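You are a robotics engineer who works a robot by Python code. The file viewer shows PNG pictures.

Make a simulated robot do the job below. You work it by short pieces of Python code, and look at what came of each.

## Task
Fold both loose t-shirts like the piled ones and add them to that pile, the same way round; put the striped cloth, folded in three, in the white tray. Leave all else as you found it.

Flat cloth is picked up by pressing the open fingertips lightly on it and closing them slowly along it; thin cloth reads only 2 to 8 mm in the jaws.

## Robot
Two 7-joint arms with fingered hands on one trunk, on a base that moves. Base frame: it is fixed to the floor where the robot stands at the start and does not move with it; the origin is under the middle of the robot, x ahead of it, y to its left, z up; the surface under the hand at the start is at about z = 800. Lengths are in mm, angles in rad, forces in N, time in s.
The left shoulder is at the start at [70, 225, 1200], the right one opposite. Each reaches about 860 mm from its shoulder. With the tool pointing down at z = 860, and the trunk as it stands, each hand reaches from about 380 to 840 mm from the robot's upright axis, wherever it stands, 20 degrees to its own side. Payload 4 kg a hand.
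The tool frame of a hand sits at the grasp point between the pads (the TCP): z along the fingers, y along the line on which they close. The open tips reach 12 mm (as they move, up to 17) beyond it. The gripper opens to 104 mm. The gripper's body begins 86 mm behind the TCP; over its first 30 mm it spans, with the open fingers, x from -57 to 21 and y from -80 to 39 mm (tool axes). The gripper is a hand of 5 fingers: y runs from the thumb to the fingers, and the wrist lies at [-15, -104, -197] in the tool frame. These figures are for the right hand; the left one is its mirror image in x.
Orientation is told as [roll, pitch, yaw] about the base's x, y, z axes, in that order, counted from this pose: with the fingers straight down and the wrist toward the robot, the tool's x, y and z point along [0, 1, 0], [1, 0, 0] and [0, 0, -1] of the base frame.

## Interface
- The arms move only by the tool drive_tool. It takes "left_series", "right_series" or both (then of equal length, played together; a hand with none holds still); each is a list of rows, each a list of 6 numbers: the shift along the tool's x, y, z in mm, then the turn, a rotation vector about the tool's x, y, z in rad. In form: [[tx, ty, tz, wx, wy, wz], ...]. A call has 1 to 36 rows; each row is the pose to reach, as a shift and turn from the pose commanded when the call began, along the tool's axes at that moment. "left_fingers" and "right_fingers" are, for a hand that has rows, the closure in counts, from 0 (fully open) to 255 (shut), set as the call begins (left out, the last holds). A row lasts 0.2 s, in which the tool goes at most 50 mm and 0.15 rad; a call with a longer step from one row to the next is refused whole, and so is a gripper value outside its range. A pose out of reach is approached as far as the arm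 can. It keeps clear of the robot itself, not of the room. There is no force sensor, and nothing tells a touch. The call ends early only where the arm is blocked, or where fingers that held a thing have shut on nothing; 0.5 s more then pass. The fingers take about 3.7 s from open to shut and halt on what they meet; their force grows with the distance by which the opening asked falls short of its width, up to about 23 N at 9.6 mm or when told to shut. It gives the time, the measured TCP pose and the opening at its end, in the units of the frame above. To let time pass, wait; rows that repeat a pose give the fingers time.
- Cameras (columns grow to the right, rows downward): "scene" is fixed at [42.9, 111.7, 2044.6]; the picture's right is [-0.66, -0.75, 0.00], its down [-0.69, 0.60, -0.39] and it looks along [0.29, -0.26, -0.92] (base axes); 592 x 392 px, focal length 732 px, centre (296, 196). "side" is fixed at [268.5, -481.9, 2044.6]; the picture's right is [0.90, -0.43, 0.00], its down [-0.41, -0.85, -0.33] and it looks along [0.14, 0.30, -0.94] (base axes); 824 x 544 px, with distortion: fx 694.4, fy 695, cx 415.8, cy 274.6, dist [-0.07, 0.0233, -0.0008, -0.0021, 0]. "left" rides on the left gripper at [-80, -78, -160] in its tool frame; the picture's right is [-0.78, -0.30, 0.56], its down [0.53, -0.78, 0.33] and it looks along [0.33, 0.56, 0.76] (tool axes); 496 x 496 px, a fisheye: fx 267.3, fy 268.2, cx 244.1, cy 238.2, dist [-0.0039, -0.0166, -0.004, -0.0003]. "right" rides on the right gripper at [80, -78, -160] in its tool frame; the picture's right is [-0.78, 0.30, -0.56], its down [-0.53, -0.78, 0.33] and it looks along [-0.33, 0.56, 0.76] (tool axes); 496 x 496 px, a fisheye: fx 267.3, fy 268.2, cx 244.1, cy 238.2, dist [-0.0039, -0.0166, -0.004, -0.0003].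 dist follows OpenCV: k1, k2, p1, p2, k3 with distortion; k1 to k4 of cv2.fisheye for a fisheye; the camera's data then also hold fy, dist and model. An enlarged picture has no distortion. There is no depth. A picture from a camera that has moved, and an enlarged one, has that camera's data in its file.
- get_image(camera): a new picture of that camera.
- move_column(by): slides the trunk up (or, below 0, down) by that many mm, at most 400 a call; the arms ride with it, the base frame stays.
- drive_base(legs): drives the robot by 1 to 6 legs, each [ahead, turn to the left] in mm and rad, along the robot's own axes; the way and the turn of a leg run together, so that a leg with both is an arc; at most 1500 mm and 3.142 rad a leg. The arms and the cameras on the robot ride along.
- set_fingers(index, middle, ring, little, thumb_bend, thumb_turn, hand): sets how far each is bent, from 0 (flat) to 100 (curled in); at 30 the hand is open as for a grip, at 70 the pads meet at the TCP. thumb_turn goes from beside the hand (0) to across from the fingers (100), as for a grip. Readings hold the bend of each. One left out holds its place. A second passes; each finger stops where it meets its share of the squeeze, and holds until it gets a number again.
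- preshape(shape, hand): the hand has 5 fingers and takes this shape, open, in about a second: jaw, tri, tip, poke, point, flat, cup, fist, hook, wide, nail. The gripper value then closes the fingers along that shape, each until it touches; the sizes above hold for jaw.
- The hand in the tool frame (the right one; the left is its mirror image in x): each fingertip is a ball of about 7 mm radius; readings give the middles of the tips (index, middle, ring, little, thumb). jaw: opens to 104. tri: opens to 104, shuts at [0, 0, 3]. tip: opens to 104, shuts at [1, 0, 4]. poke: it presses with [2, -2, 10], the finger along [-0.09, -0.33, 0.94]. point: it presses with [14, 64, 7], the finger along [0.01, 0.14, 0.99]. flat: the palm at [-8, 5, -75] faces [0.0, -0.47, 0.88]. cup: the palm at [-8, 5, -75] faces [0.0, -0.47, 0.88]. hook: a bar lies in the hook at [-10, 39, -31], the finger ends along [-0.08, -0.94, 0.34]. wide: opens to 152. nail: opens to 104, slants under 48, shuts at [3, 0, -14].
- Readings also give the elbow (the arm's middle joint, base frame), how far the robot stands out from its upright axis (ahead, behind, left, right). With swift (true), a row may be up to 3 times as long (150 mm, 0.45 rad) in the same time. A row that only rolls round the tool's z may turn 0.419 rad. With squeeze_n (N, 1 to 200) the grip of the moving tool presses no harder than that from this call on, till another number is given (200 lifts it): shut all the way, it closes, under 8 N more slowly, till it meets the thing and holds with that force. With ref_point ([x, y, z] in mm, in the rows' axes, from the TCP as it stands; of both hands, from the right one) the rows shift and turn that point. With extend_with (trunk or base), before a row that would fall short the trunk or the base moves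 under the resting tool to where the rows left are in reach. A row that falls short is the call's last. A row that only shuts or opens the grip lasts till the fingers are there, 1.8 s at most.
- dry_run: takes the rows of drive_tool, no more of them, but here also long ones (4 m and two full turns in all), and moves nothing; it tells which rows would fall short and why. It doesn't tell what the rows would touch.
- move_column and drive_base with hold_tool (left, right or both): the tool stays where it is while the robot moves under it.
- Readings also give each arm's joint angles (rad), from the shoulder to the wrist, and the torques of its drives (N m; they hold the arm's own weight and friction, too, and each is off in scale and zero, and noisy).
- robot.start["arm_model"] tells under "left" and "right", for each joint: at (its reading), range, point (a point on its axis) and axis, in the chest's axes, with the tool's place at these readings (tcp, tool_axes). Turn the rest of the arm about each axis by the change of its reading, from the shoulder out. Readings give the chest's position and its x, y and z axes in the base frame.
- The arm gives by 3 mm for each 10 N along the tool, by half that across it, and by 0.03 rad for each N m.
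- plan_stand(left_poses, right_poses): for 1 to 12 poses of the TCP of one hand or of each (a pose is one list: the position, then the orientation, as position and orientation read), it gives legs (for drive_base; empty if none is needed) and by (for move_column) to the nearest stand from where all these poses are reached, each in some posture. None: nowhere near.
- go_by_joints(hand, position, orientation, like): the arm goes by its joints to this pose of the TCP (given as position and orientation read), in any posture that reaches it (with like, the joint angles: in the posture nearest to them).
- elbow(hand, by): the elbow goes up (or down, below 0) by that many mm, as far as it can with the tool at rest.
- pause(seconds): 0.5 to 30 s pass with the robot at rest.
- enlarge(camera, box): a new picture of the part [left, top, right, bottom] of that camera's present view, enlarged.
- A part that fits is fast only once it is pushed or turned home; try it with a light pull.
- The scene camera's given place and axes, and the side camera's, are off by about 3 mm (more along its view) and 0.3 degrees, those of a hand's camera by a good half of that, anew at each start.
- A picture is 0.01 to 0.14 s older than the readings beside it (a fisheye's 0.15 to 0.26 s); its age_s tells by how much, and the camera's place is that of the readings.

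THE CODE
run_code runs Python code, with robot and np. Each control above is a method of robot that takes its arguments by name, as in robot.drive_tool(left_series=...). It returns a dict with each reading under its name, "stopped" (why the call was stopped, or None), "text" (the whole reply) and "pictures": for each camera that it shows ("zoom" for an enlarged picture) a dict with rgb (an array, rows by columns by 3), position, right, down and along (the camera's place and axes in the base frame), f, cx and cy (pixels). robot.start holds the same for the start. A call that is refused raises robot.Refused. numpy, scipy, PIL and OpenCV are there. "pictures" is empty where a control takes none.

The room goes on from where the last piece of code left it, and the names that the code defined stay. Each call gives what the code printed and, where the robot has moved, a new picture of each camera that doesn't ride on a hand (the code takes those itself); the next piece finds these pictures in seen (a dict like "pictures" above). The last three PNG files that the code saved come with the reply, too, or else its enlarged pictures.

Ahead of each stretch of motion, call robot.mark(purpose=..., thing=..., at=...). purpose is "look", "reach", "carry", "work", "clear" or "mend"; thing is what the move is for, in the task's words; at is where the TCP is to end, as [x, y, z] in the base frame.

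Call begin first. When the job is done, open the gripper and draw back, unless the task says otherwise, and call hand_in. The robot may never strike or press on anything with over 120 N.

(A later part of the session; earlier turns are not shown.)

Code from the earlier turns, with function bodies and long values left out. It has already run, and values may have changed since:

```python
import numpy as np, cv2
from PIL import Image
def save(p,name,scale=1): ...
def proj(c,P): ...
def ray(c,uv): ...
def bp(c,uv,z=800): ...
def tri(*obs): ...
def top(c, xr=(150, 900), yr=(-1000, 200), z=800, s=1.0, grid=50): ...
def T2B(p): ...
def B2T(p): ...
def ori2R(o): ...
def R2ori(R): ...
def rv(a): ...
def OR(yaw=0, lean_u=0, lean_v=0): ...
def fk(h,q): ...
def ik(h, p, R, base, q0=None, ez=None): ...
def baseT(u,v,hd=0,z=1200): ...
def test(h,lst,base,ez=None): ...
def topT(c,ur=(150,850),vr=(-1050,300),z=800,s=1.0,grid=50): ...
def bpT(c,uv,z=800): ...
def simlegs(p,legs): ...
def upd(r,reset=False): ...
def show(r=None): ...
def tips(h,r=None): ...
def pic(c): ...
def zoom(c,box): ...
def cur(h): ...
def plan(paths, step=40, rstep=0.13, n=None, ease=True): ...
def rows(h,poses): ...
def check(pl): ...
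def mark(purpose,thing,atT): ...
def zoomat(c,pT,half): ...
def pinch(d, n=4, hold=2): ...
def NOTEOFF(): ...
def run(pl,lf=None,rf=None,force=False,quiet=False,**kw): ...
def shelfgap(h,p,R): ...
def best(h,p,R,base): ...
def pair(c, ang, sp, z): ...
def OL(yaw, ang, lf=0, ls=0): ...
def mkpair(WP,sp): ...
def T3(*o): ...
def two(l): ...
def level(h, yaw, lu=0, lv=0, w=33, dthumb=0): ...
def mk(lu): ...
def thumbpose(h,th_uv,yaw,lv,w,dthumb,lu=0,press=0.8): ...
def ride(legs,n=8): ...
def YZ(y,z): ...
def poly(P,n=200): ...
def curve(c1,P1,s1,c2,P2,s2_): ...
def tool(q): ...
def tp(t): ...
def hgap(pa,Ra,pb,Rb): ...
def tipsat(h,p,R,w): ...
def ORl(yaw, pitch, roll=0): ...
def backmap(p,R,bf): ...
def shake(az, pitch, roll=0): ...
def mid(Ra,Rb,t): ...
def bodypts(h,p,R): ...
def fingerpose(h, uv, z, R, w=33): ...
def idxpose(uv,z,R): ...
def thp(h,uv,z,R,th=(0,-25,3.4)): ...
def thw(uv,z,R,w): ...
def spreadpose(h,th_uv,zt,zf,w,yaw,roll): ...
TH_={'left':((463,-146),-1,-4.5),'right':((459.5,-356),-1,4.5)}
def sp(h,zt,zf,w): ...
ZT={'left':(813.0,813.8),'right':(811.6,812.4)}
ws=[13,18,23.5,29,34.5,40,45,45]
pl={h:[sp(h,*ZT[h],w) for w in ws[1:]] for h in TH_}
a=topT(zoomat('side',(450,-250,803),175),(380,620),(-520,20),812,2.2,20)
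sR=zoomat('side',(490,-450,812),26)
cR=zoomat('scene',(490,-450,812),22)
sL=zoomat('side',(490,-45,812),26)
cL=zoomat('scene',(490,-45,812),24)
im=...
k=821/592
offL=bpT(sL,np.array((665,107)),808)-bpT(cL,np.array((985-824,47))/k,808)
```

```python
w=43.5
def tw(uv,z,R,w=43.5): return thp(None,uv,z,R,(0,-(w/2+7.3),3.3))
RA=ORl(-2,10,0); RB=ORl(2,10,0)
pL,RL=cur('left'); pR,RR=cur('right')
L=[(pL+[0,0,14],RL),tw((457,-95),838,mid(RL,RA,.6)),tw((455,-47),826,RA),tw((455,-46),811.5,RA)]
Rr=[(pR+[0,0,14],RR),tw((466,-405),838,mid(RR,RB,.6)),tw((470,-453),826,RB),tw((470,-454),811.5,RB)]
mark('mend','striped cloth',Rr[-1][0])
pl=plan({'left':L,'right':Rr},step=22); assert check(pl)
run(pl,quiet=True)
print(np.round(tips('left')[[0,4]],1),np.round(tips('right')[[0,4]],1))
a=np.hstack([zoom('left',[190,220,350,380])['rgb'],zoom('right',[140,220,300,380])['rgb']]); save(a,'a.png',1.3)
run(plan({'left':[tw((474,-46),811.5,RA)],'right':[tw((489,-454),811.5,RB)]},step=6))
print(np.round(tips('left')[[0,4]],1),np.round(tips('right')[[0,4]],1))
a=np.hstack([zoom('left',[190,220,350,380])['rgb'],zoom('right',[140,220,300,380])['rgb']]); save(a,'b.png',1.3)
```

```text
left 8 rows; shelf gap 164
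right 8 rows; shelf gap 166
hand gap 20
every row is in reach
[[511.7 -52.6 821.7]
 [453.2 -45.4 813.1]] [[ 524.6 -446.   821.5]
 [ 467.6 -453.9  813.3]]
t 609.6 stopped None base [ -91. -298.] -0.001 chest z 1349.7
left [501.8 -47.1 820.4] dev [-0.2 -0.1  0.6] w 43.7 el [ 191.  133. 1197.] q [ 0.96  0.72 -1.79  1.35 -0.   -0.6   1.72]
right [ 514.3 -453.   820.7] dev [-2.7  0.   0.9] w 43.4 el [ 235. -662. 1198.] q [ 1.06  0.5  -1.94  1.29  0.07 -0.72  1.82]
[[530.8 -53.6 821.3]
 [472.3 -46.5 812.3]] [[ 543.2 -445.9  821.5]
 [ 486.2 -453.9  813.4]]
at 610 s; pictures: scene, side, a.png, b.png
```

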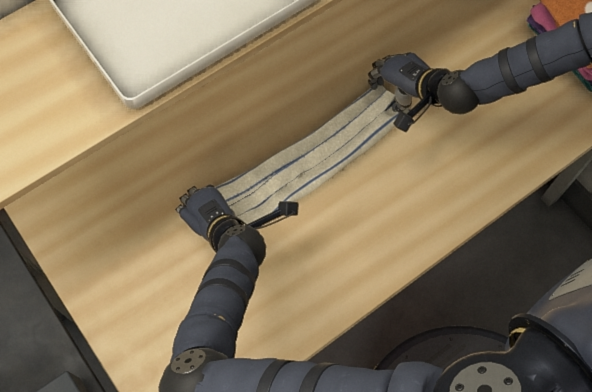

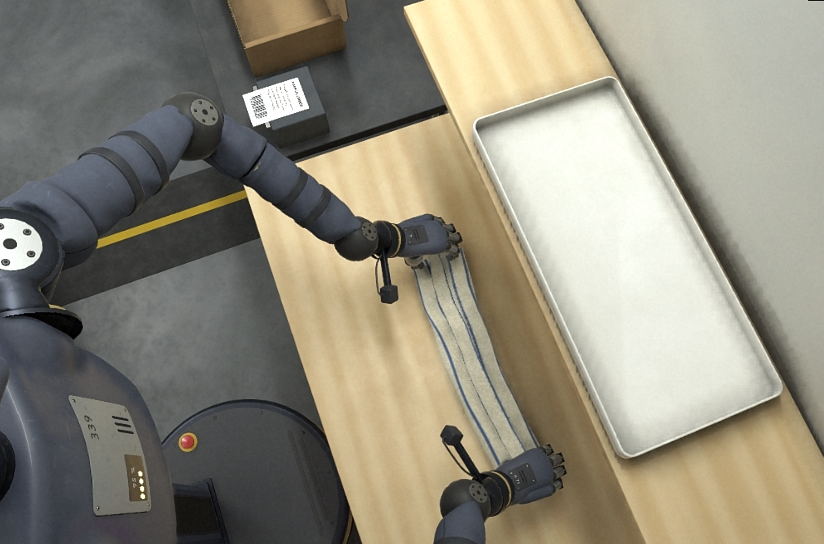

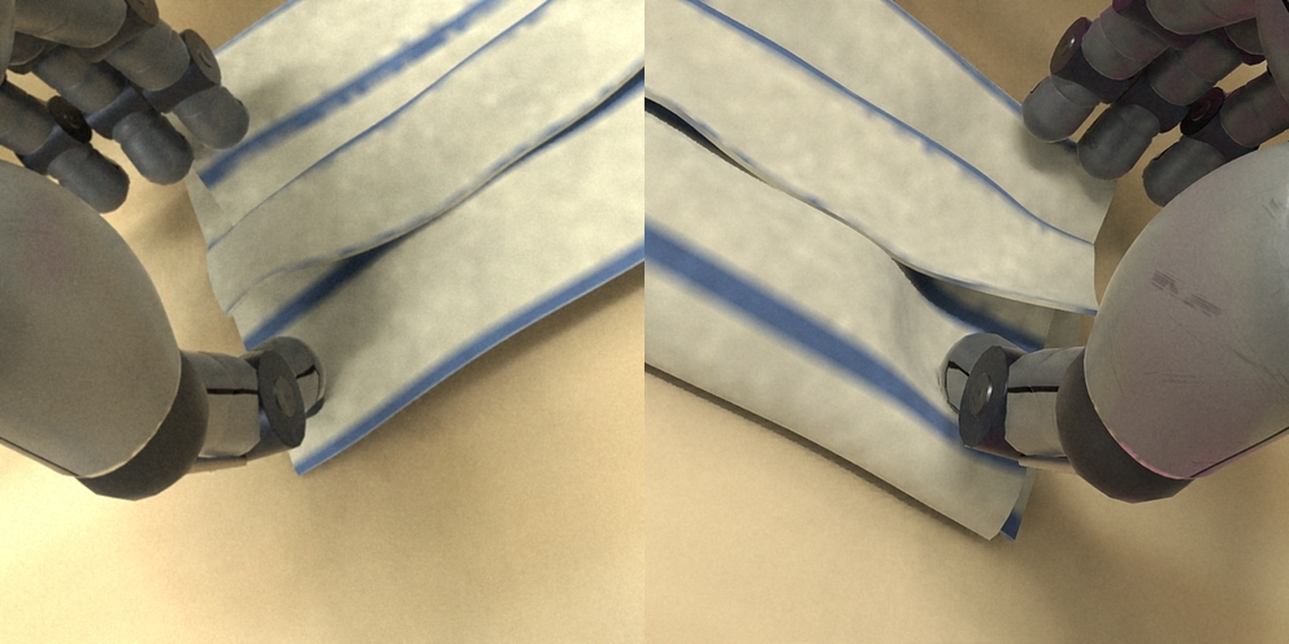

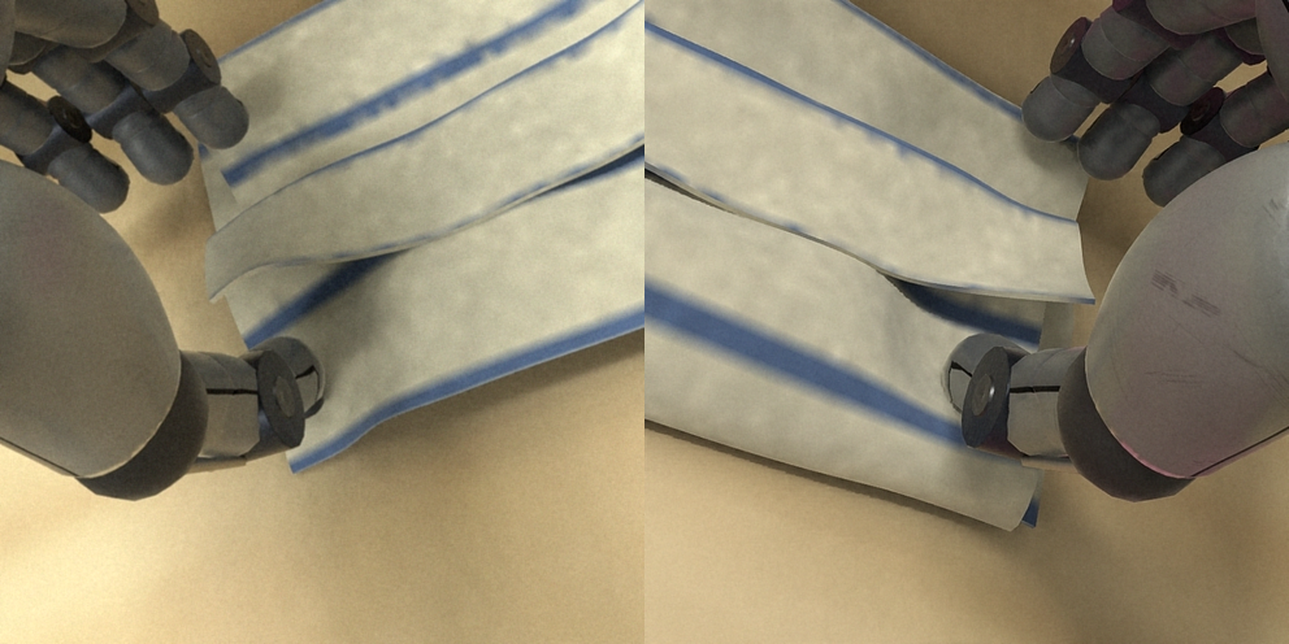

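```python
def upto(h,targets): return [t for t in targets]
RA2=ORl(-2,9,0); RB2=ORl(2,9,0)
run(plan({'left':[tw((474,-46),815.5,RA2)],'right':[tw((489,-454),815.5,RB2)]},n=1,ease=False),quiet=True)
pl=plan({'left':[tw((497,-46),816,RA2,22)],'right':[tw((511,-454),816,RB2,22)]},n=4,ease=False)
run(pl,lf=200,rf=200)
print(np.round(tips('left')[[0,4]],1),np.round(tips('right')[[0,4]],1))
a=np.hstack([zoom('left',[190,220,350,380])['rgb'],zoom('right',[140,220,300,380])['rgb']]); save(a,'b.png',1.3)
a=topT(zoomat('side',(450,-250,803),175),(380,620),(-520,20),812,2.2,20); save(a,'t.png',1)
```

```text
t 611.5 stopped None base [ -91. -298.] -0.001 chest z 1349.5
left [514.7 -45.9 822.6] dev [0.1 0.7 0.5] w 24.1 el [ 198.  128. 1199.] q [ 0.99  0.7  -1.8   1.3   0.05 -0.57  1.68]
right [ 526.4 -452.5  822. ] dev [-2.1  0.9 -0.1] w 20.9 el [ 241. -654. 1202.] q [ 1.09  0.48 -1.96  1.24  0.12 -0.68  1.8 ]
[[533.8 -52.4 821.5]
 [496.8 -45.2 817. ]] [[ 543.7 -446.1  821.6]
 [ 508.4 -453.8  815.5]]
at 612 s; pictures: scene, side, b.png, t.png
```

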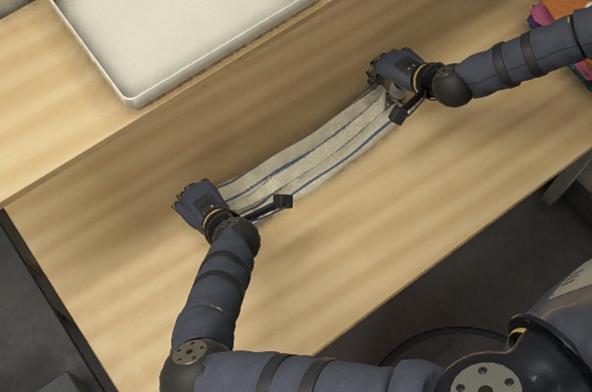

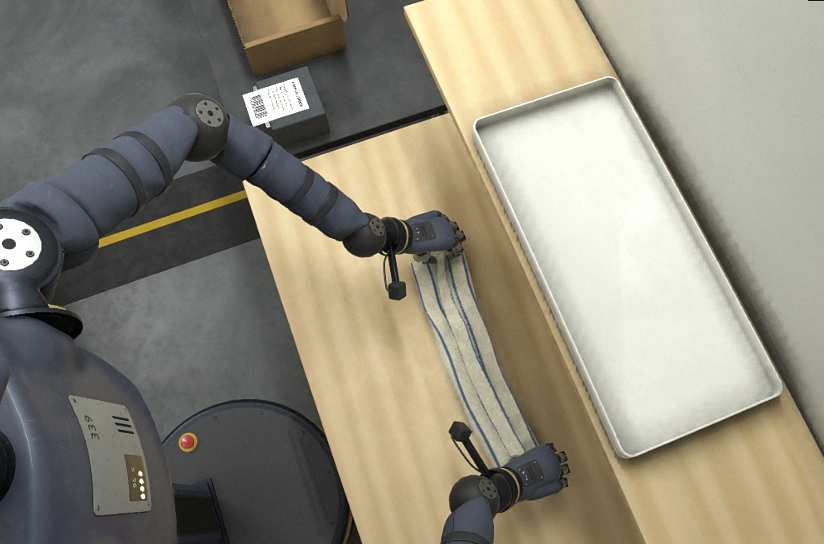

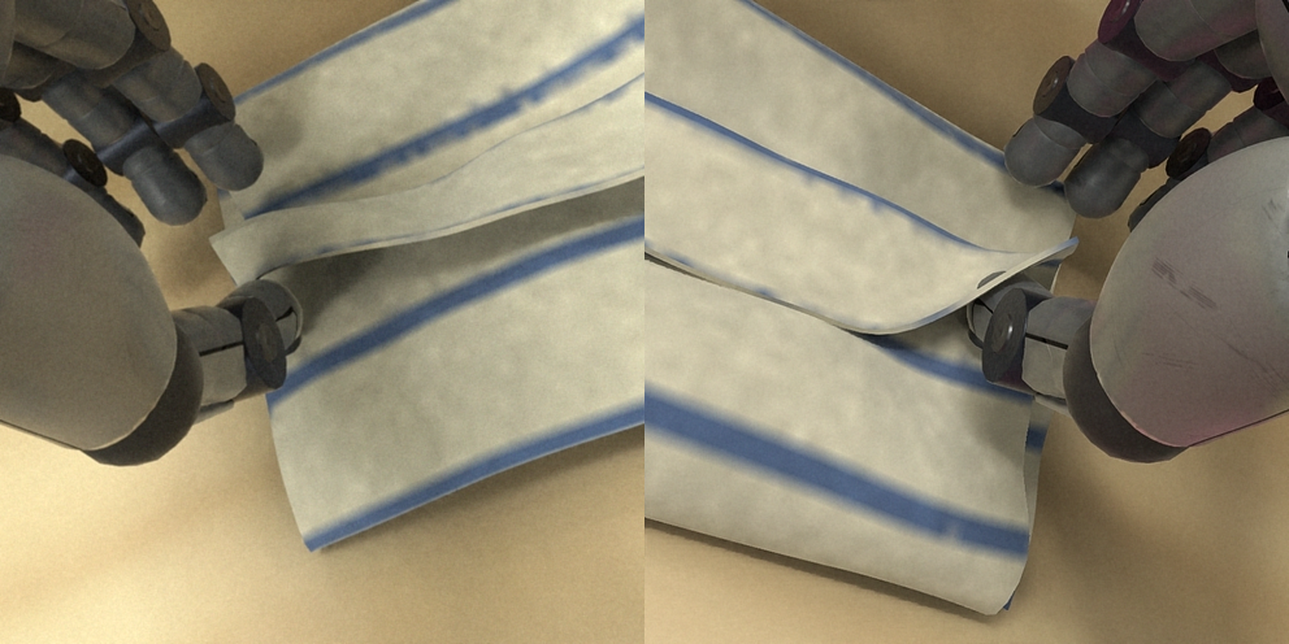

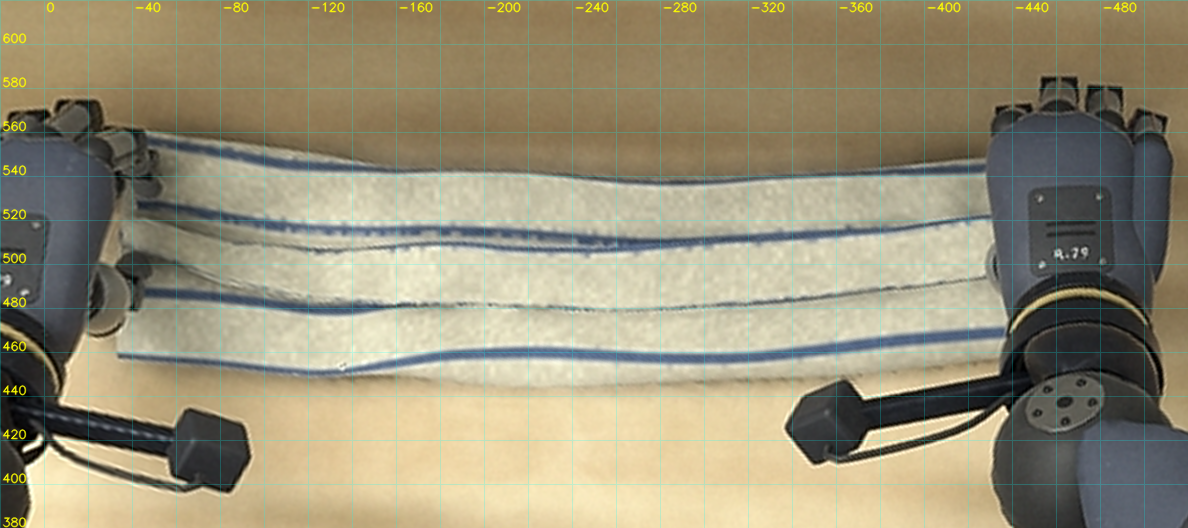

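```python
RA3=ORl(-2,5,0); RB3=ORl(2,5,0)
Lw=[tw((503,-46),817,RA2,17),tw((511,-46),820,RA2,11),tw((516,-46),823.5,RA3,5),tw((520,-46),826,RA3,0)]
Rw=[tw((517,-454),817,RB2,15),tw((524,-454),820,RB2,9),tw((529,-454),823.5,RB3,4),tw((532,-454),826,RB3,0)]
pl={'left':Lw+[Lw[-1]]*3,'right':Rw+[Rw[-1]]*3}
run(pl,lf=255,rf=255)
print(np.round(tips('left')[[0,4]],1),np.round(tips('right')[[0,4]],1))
a=np.hstack([zoom('left',[190,220,350,380])['rgb'],zoom('right',[140,220,300,380])['rgb']]); save(a,'b.png',1.3)
a=topT(zoomat('side',(450,-250,803),175),(380,620),(-520,20),812,2.2,20); save(a,'t.png',1)
```

```text
t 613.4 stopped None base [ -91. -298.] -0.001 chest z 1350.4
left [526.5 -45.9 830.2] dev [-0.5  0.3  0.3] w 0.0 el [ 218.  117. 1219.] q [ 1.09  0.65 -1.9   1.25  0.28 -0.53  1.57]
right [ 536.6 -453.3  830.1] dev [-2.4  0.5  0.2] w 0.0 el [ 253. -645. 1218.] q [ 1.15  0.45 -2.    1.19  0.34 -0.63  1.67]
[[531.1 -53.2 825. ]
 [519.4 -44.2 825.9]] [[ 538.  -447.   826. ]
 [ 534.2 -455.2  826.9]]
at 614 s; pictures: scene, side, b.png, t.png
```

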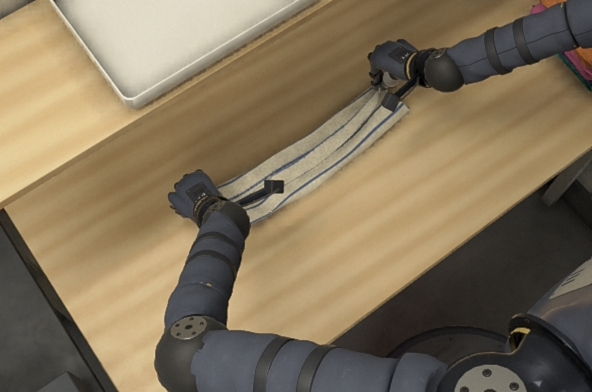

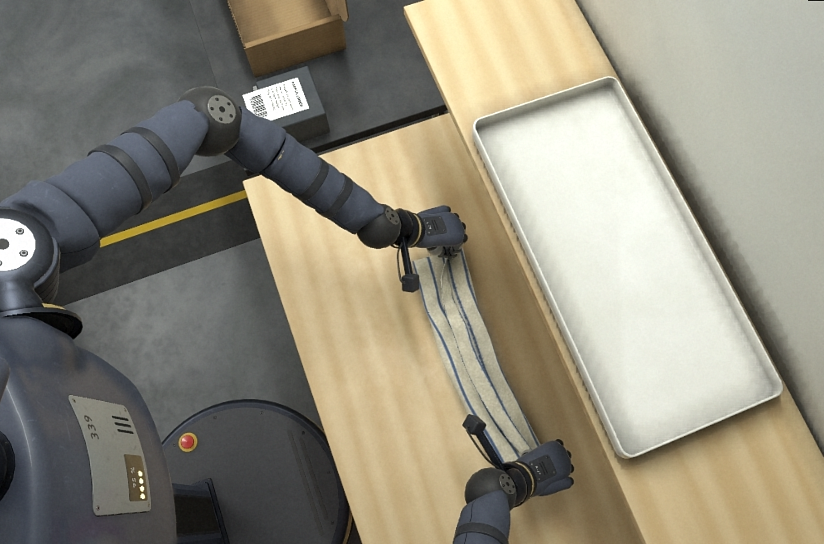

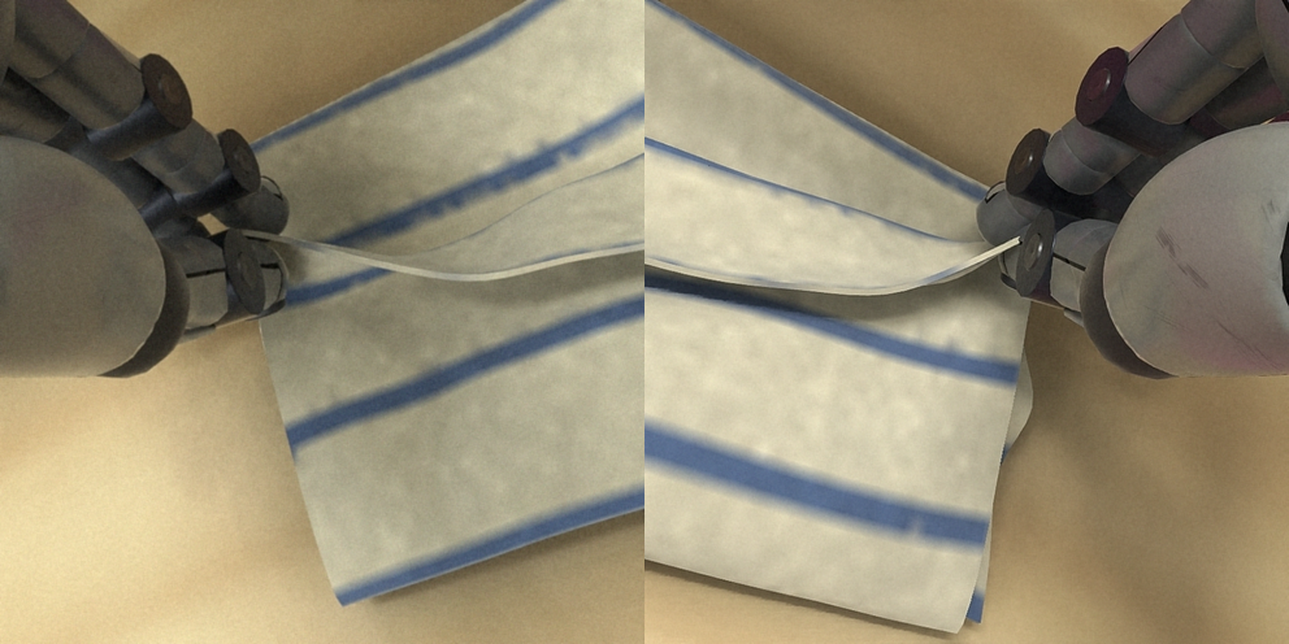

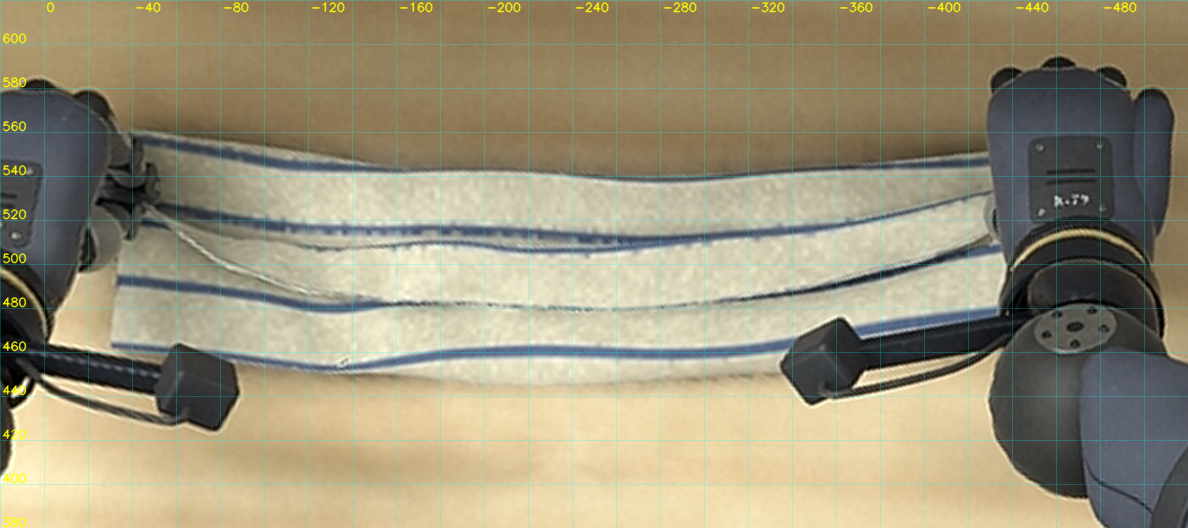

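```python
P={'left':[((521,-43,850),ORl(-2,2)),((503,-40,874),ORl(-2,-4))],
   'right':[((527,-457,850),ORl(2,2)),((503,-460,874),ORl(2,-4))]}
pl=plan(P,step=9)
assert check(pl)
run(pl)
save(pic('left'),'l.png',2); save(pic('right'),'r.png',2)
a=topT(zoomat('side',(450,-250,803),175),(380,620),(-520,20),812,2.2,20); save(a,'t.png',1)
```

```text
left 8 rows; shelf gap 108
right 8 rows; shelf gap 108
hand gap 199
every row is in reach
t 615.9 stopped None base [ -91. -298.] -0.001 chest z 1351.3
left [502.4 -39.8 874.8] dev [-0.6  0.2  0.8] w 0.0 el [ 230.  134. 1276.] q [ 1.31  0.71 -2.06  1.4   0.72 -0.58  1.31]
right [ 500.  -459.8  874.3] dev [-3.   0.2  0.3] w 0.0 el [ 260. -672. 1270.] q [ 1.32  0.53 -2.08  1.42  0.66 -0.7   1.49]
at 616 s; pictures: scene, side, l.png, r.png, t.png
```

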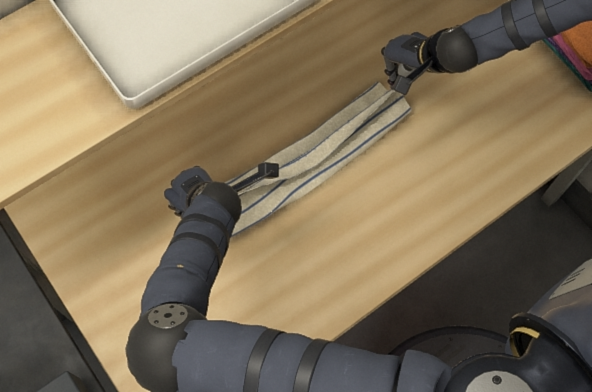

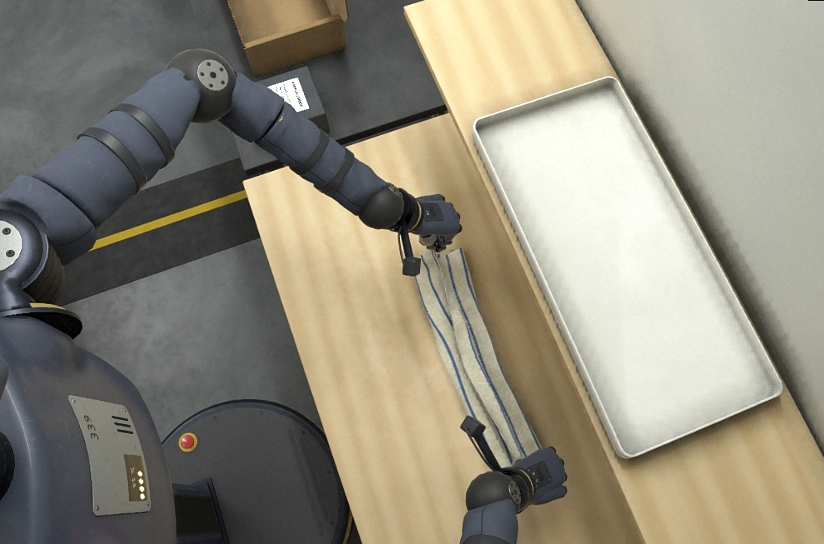

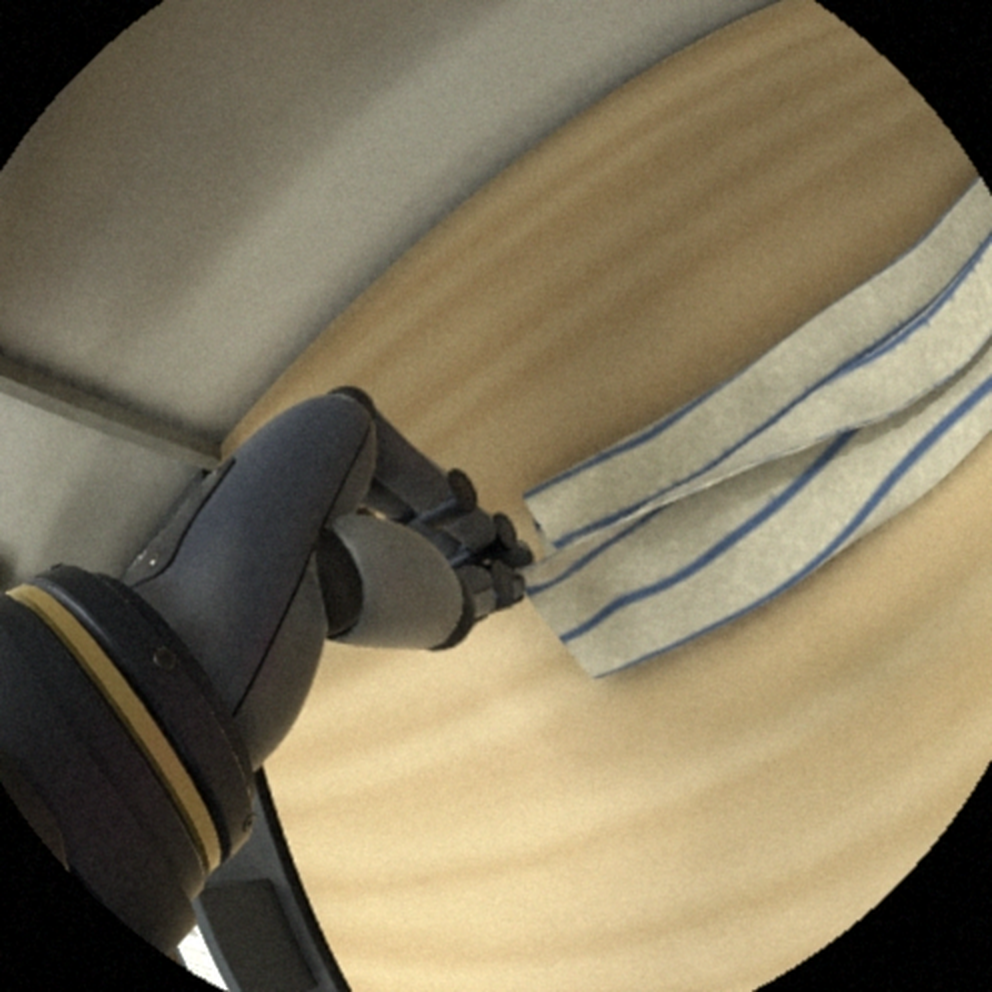

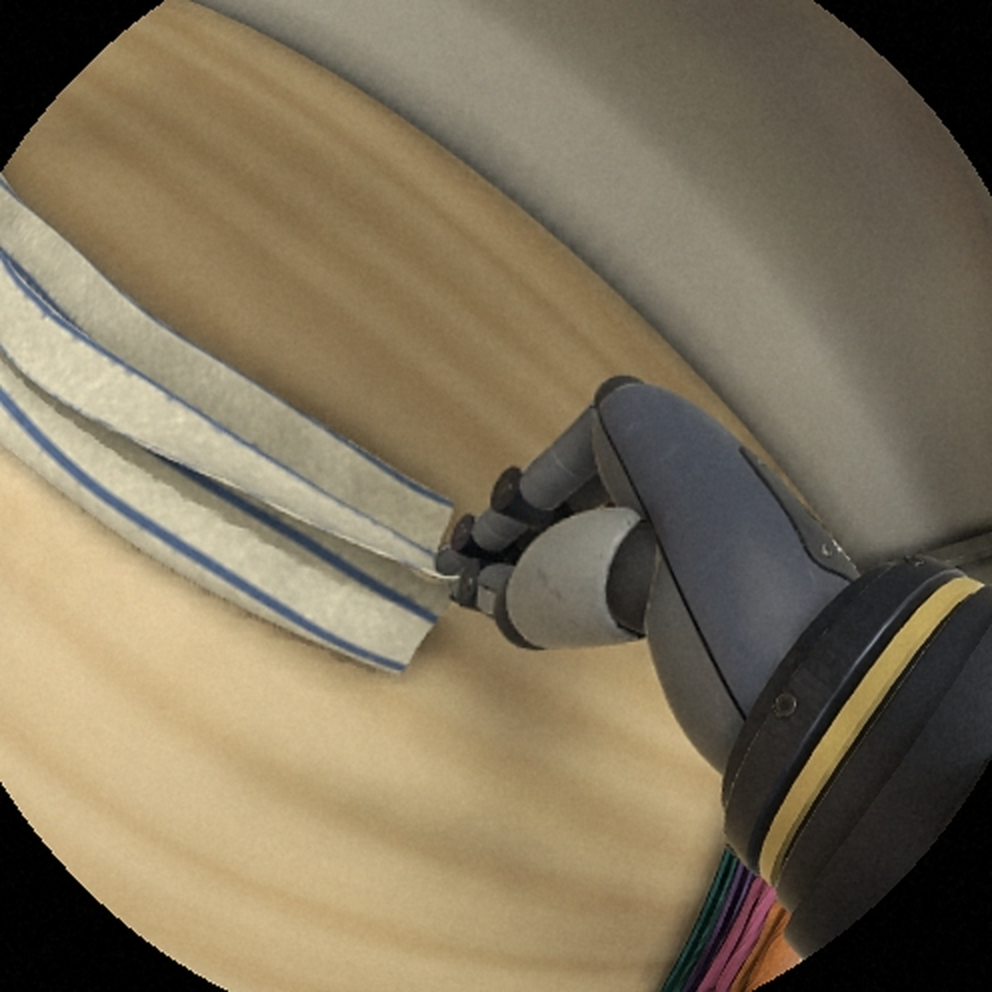

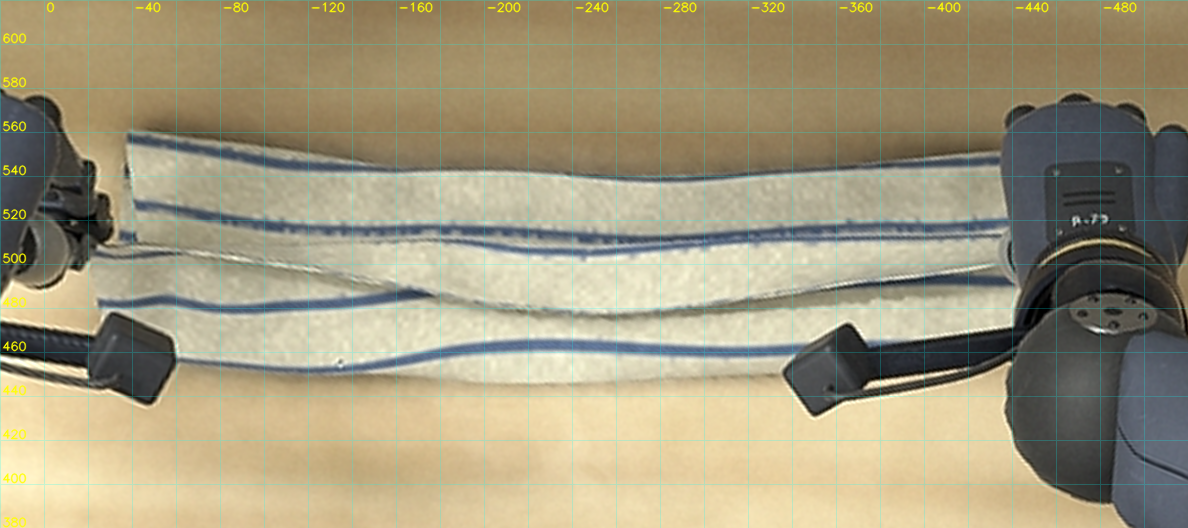

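```python
P={'left':[((506,-32,875),ORl(-2,-6))],'right':[((507,-468,875),ORl(2,-6))]}
run(plan(P,step=3))
save(pic('left'),'l.png',2); save(pic('right'),'r.png',2)
a=topT(zoomat('side',(450,-250,803),175),(380,620),(-520,20),812,2.2,20); save(a,'t.png',1)
```

```text
t 617.5 stopped None base [ -91. -298.] -0.001 chest z 1351.3
left [505.4 -31.4 875.6] dev [-0.6  0.6  0.6] w 0.0 el [ 232.  132. 1280.] q [ 1.34  0.7  -2.09  1.37  0.82 -0.56  1.24]
right [ 504.4 -467.9  875.3] dev [-2.6  0.1  0.3] w 0.0 el [ 262. -670. 1275.] q [ 1.34  0.53 -2.1   1.38  0.78 -0.68  1.4 ]
at 618 s; pictures: scene, side, l.png, r.png, t.png
```

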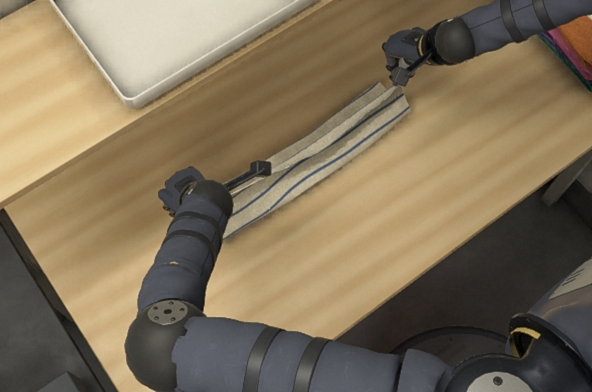

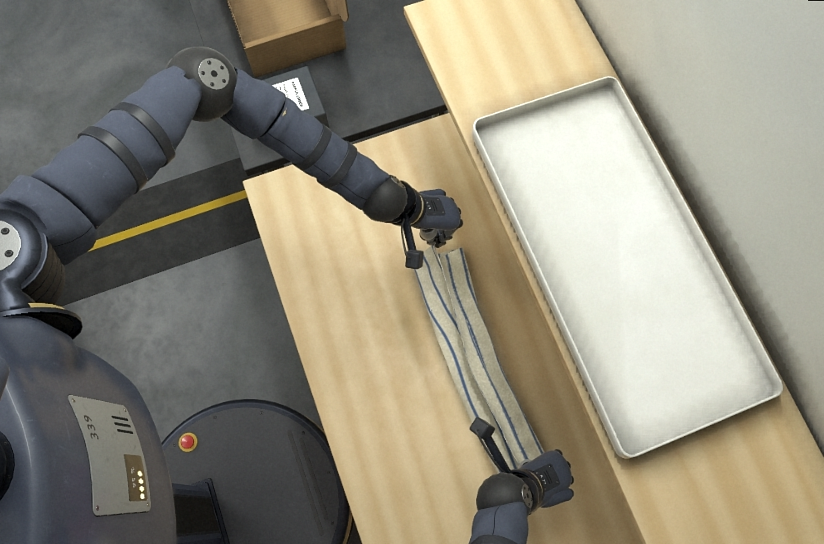

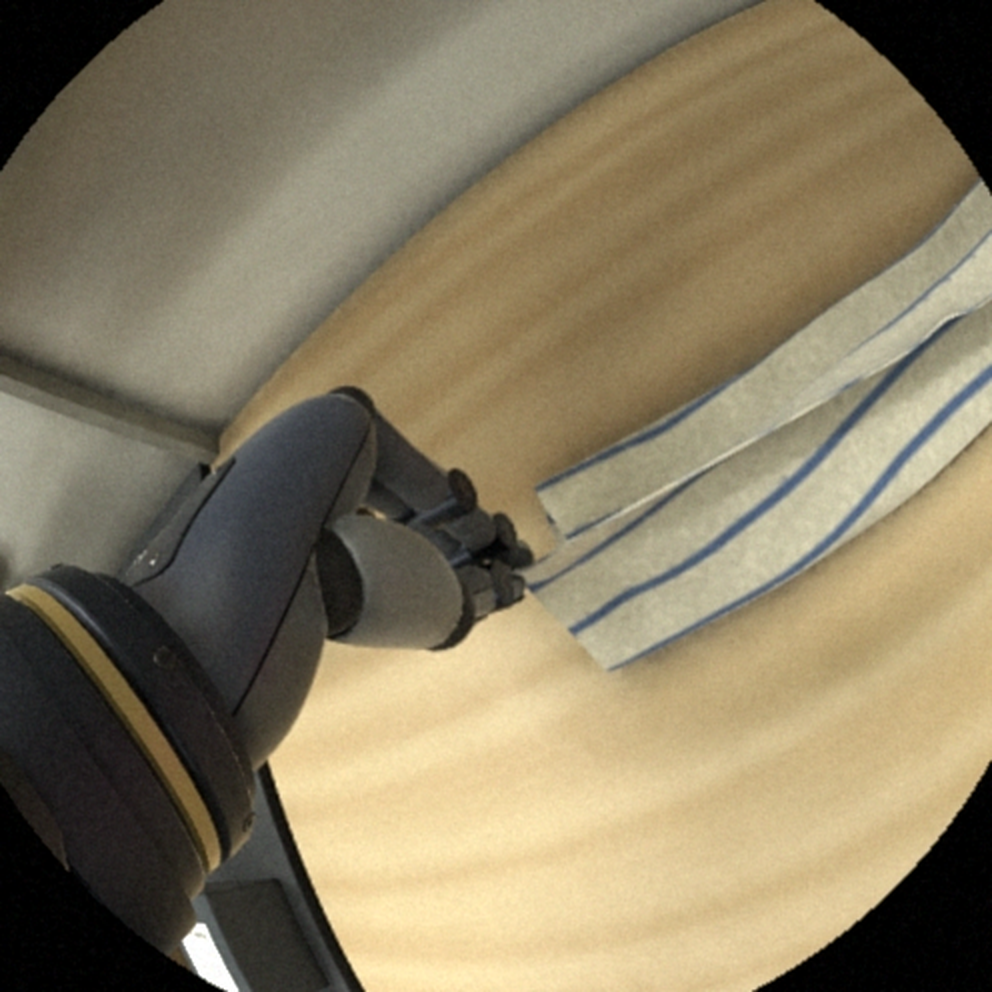

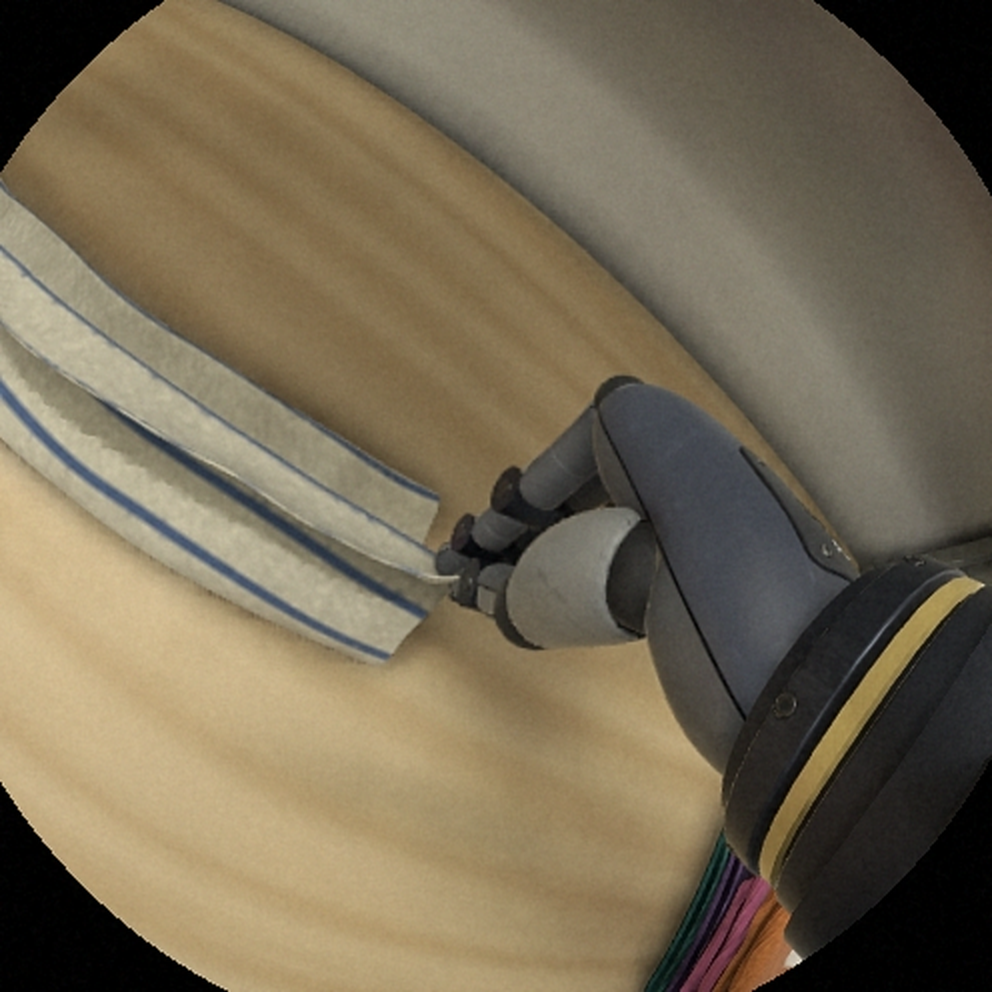

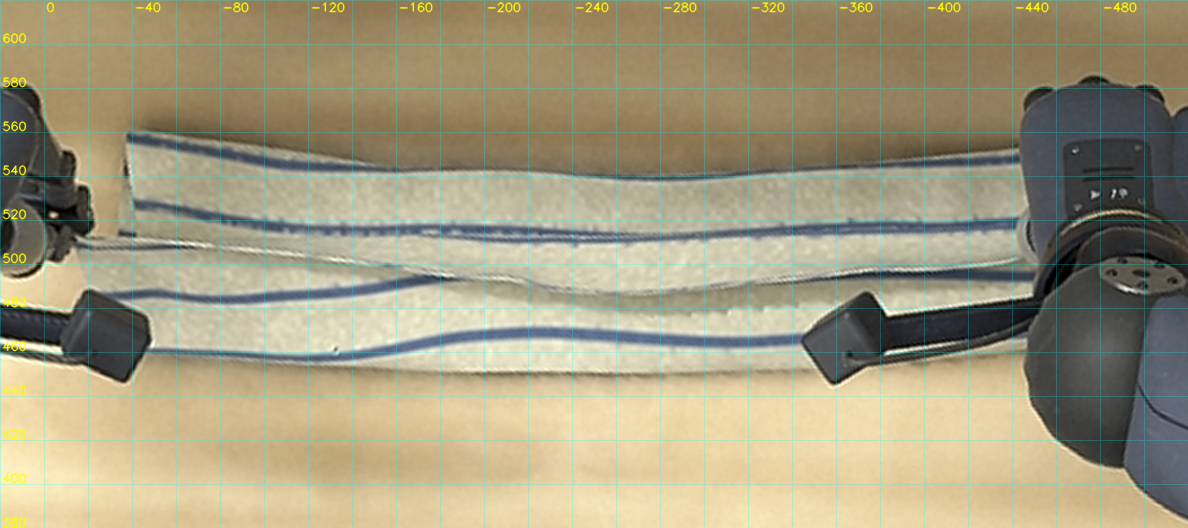

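```python
P={'left':[((522,-31,862),ORl(-2,-15,-3)),((536,-31,843),ORl(-2,-22,-4)),((541,-33,827),ORl(-2,-24,-4))],
   'right':[((520,-470,860),ORl(2,-15,3)),((532,-470,841),ORl(2,-22,4)),((536,-468,827),ORl(2,-24,4))]}
pl=plan(P,step=9)
if check(pl):
    run(pl)
    save(pic('left'),'l.png',2); save(pic('right'),'r.png',2)
    a=topT(zoomat('side',(450,-250,803),175),(380,620),(-520,20),812,2.2,20); save(a,'t.png',1)
```

```text
left 9 rows; shelf gap 38
right 9 rows; shelf gap 42
hand gap 228
every row is in reach
t 620.2 stopped None base [ -91. -298.] -0.001 chest z 1351.0
left [540.2 -32.4 827.3] dev [-0.8  0.6  0.3] w 0.0 el [ 265.   27. 1215.] q [ 1.14  0.35 -1.89  0.53  1.81 -0.75  0.14]
right [ 533.4 -467.5  827.3] dev [-2.6  0.5  0.3] w 0.0 el [ 274. -585. 1220.] q [ 1.18  0.26 -1.96  0.64  1.7  -0.74  0.4 ]
at 622 s; pictures: scene, side, l.png, r.png, t.png
```

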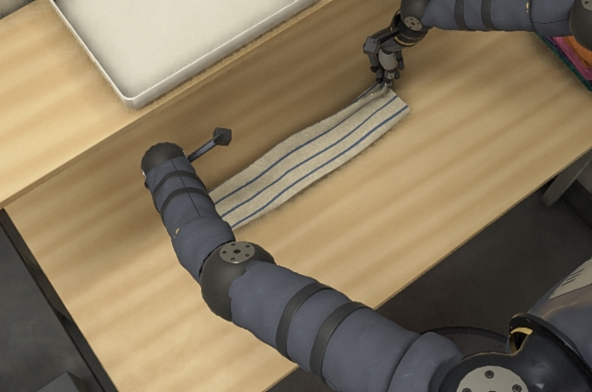

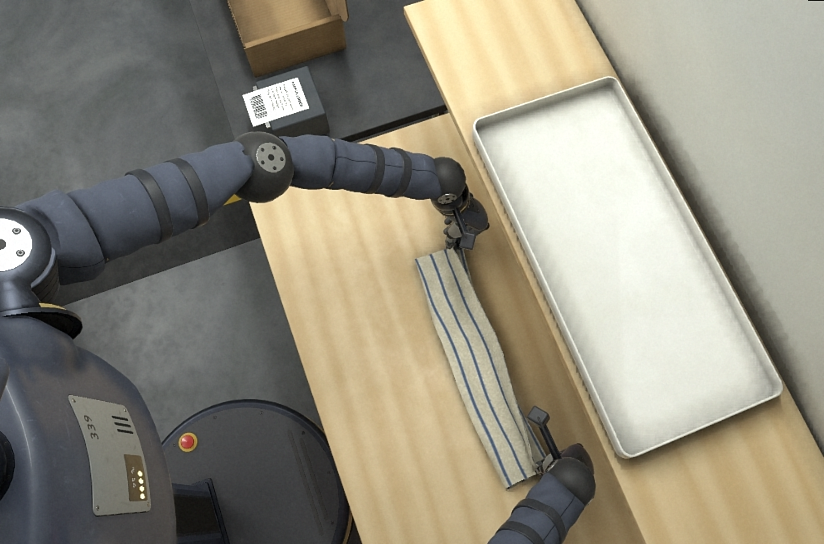

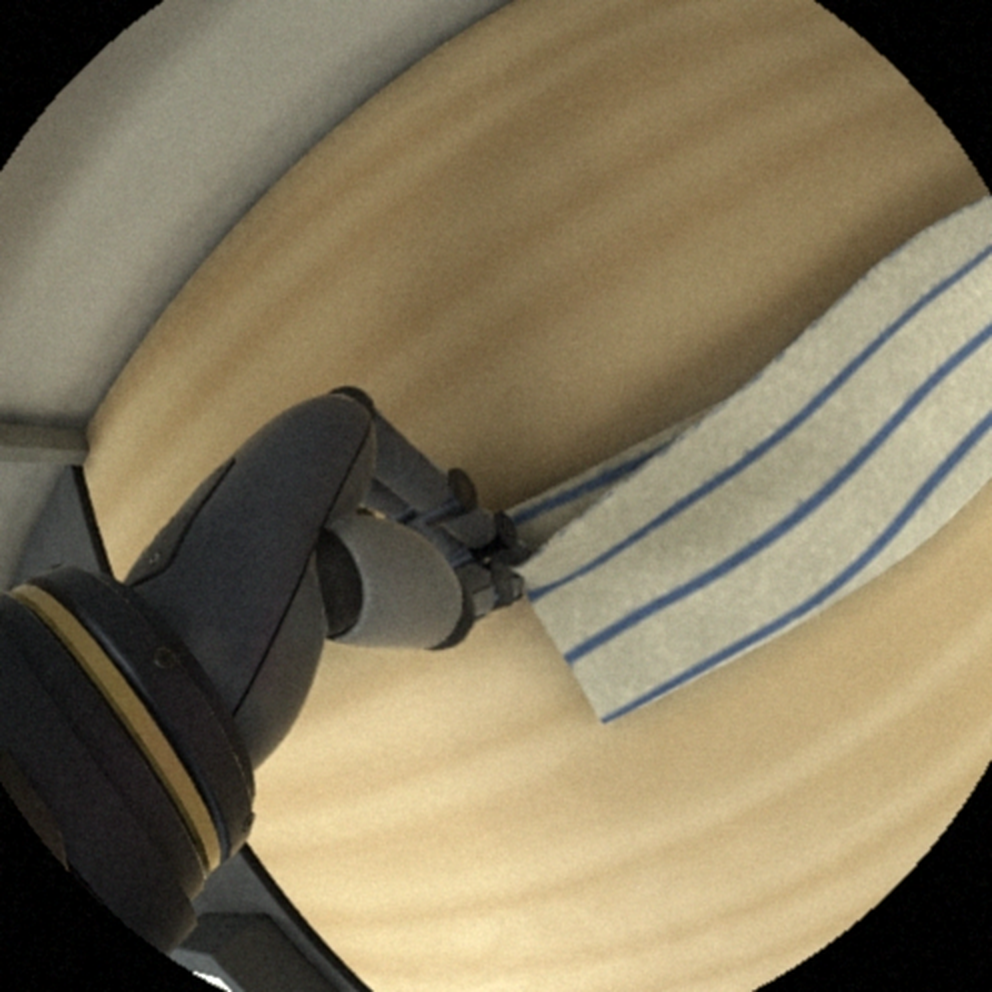

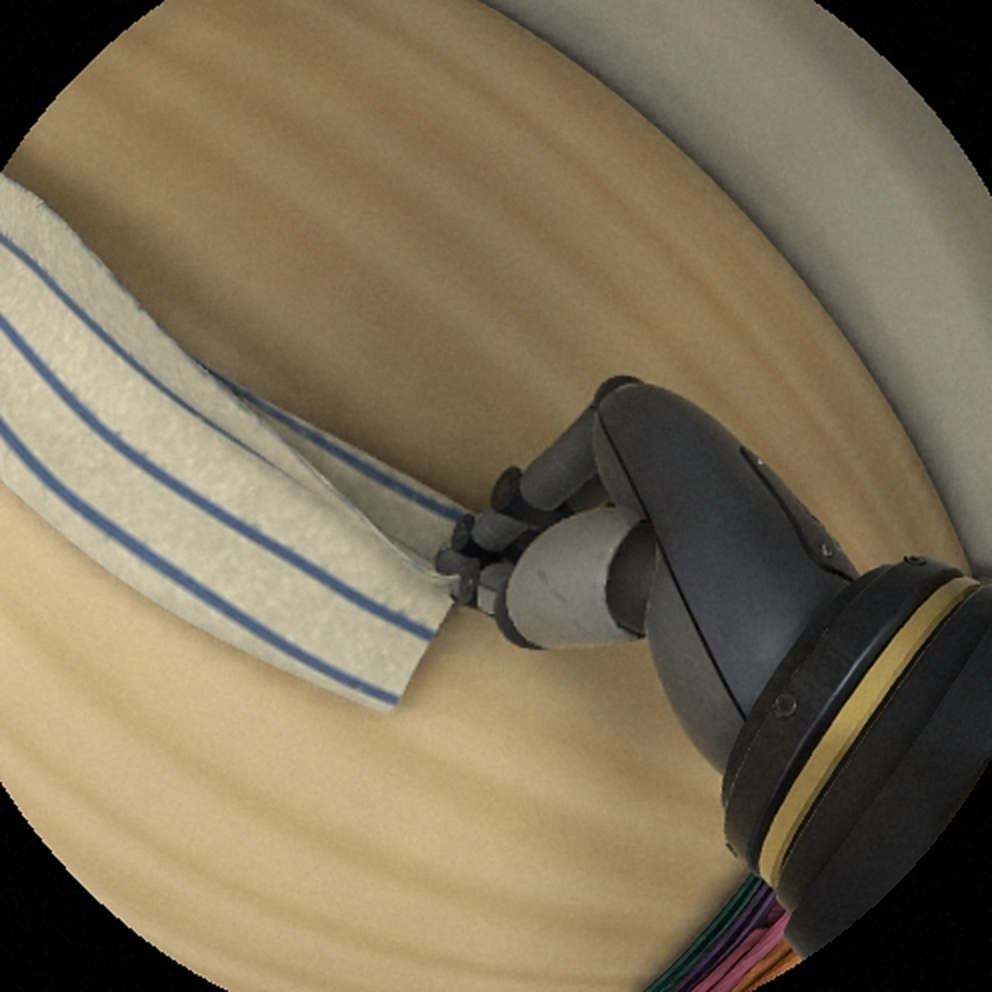

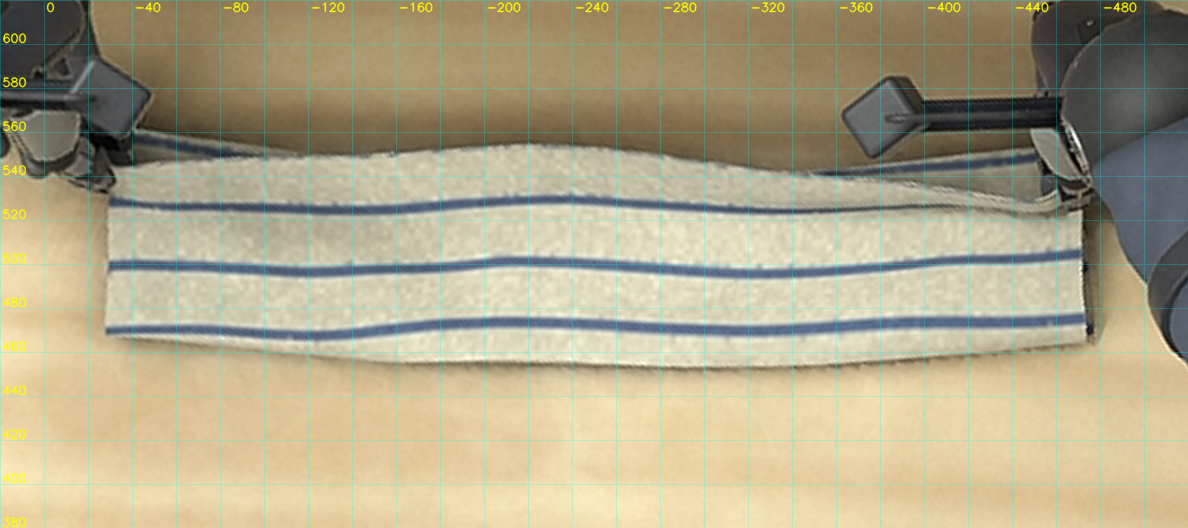

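```python
print(np.round(tips('left')[[0,4]],1),np.round(tips('right')[[0,4]],1))
mark('clear','striped cloth',(575,-448,850))
Lw=[tw((535,-34),825,ORl(-2,-17,-3),6),tw((537,-37),822.5,ORl(-2,-10,-2),12),tw((541,-40),820.5,ORl(-2,-3,-1),17),tw((547,-43),819,ORl(-2,3),20),tw((555,-45),818,ORl(-2,7),20),tw((563,-46),817,ORl(-2,9),20),tw((569,-46),817,ORl(-2,10),20),tw((572,-46),826,ORl(-2,10),20),tw((570,-45),842,ORl(-2,10),20)]
Rw=[tw((529,-467),825,ORl(2,-17,3),6),tw((529,-463),822.5,ORl(2,-10,2),12),tw((531,-457),820.5,ORl(2,-3,1),17),tw((537,-452),819,ORl(2,3),20),tw((546,-449),818,ORl(2,7),20),tw((556,-448),817,ORl(2,9),20),tw((565,-448),817,ORl(2,10),20),tw((570,-448),826,ORl(2,10),20),tw((568,-449),842,ORl(2,10),20)]
pl={'left':Lw,'right':Rw}
if check(pl):
    run(pl,lf=206,rf=206)
    save(pic('left'),'l.png',2); save(pic('right'),'r.png',2)
    a=topT(zoomat('side',(450,-250,803),175),(380,620),(-520,20),812,2.2,20); save(a,'t.png',1)
```

```text
[[541.9 -40.  821.1]
 [537.2 -32.  826. ]] [[ 533.1 -460.1  822.6]
 [ 531.  -469.   826.1]]
left 9 rows; shelf gap 60
right 9 rows; shelf gap 63
hand gap 192
every row is in reach
t 624.4 stopped None base [ -91. -298.] -0.001 chest z 1350.6
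left [586.3 -45.5 849.5] dev [-0.2  0.1  1.2] w 20.3 el [ 232.   92. 1213.] q [ 1.09  0.57 -1.83  1.05  0.3  -0.44  1.5 ]
right [ 581.8 -448.1  848.8] dev [-2.7  0.3  0.5] w 20.5 el [ 260. -628. 1217.] q [ 1.15  0.39 -1.96  1.07  0.28 -0.58  1.68]
at 624 s; pictures: scene, side, l.png, r.png, t.png
```

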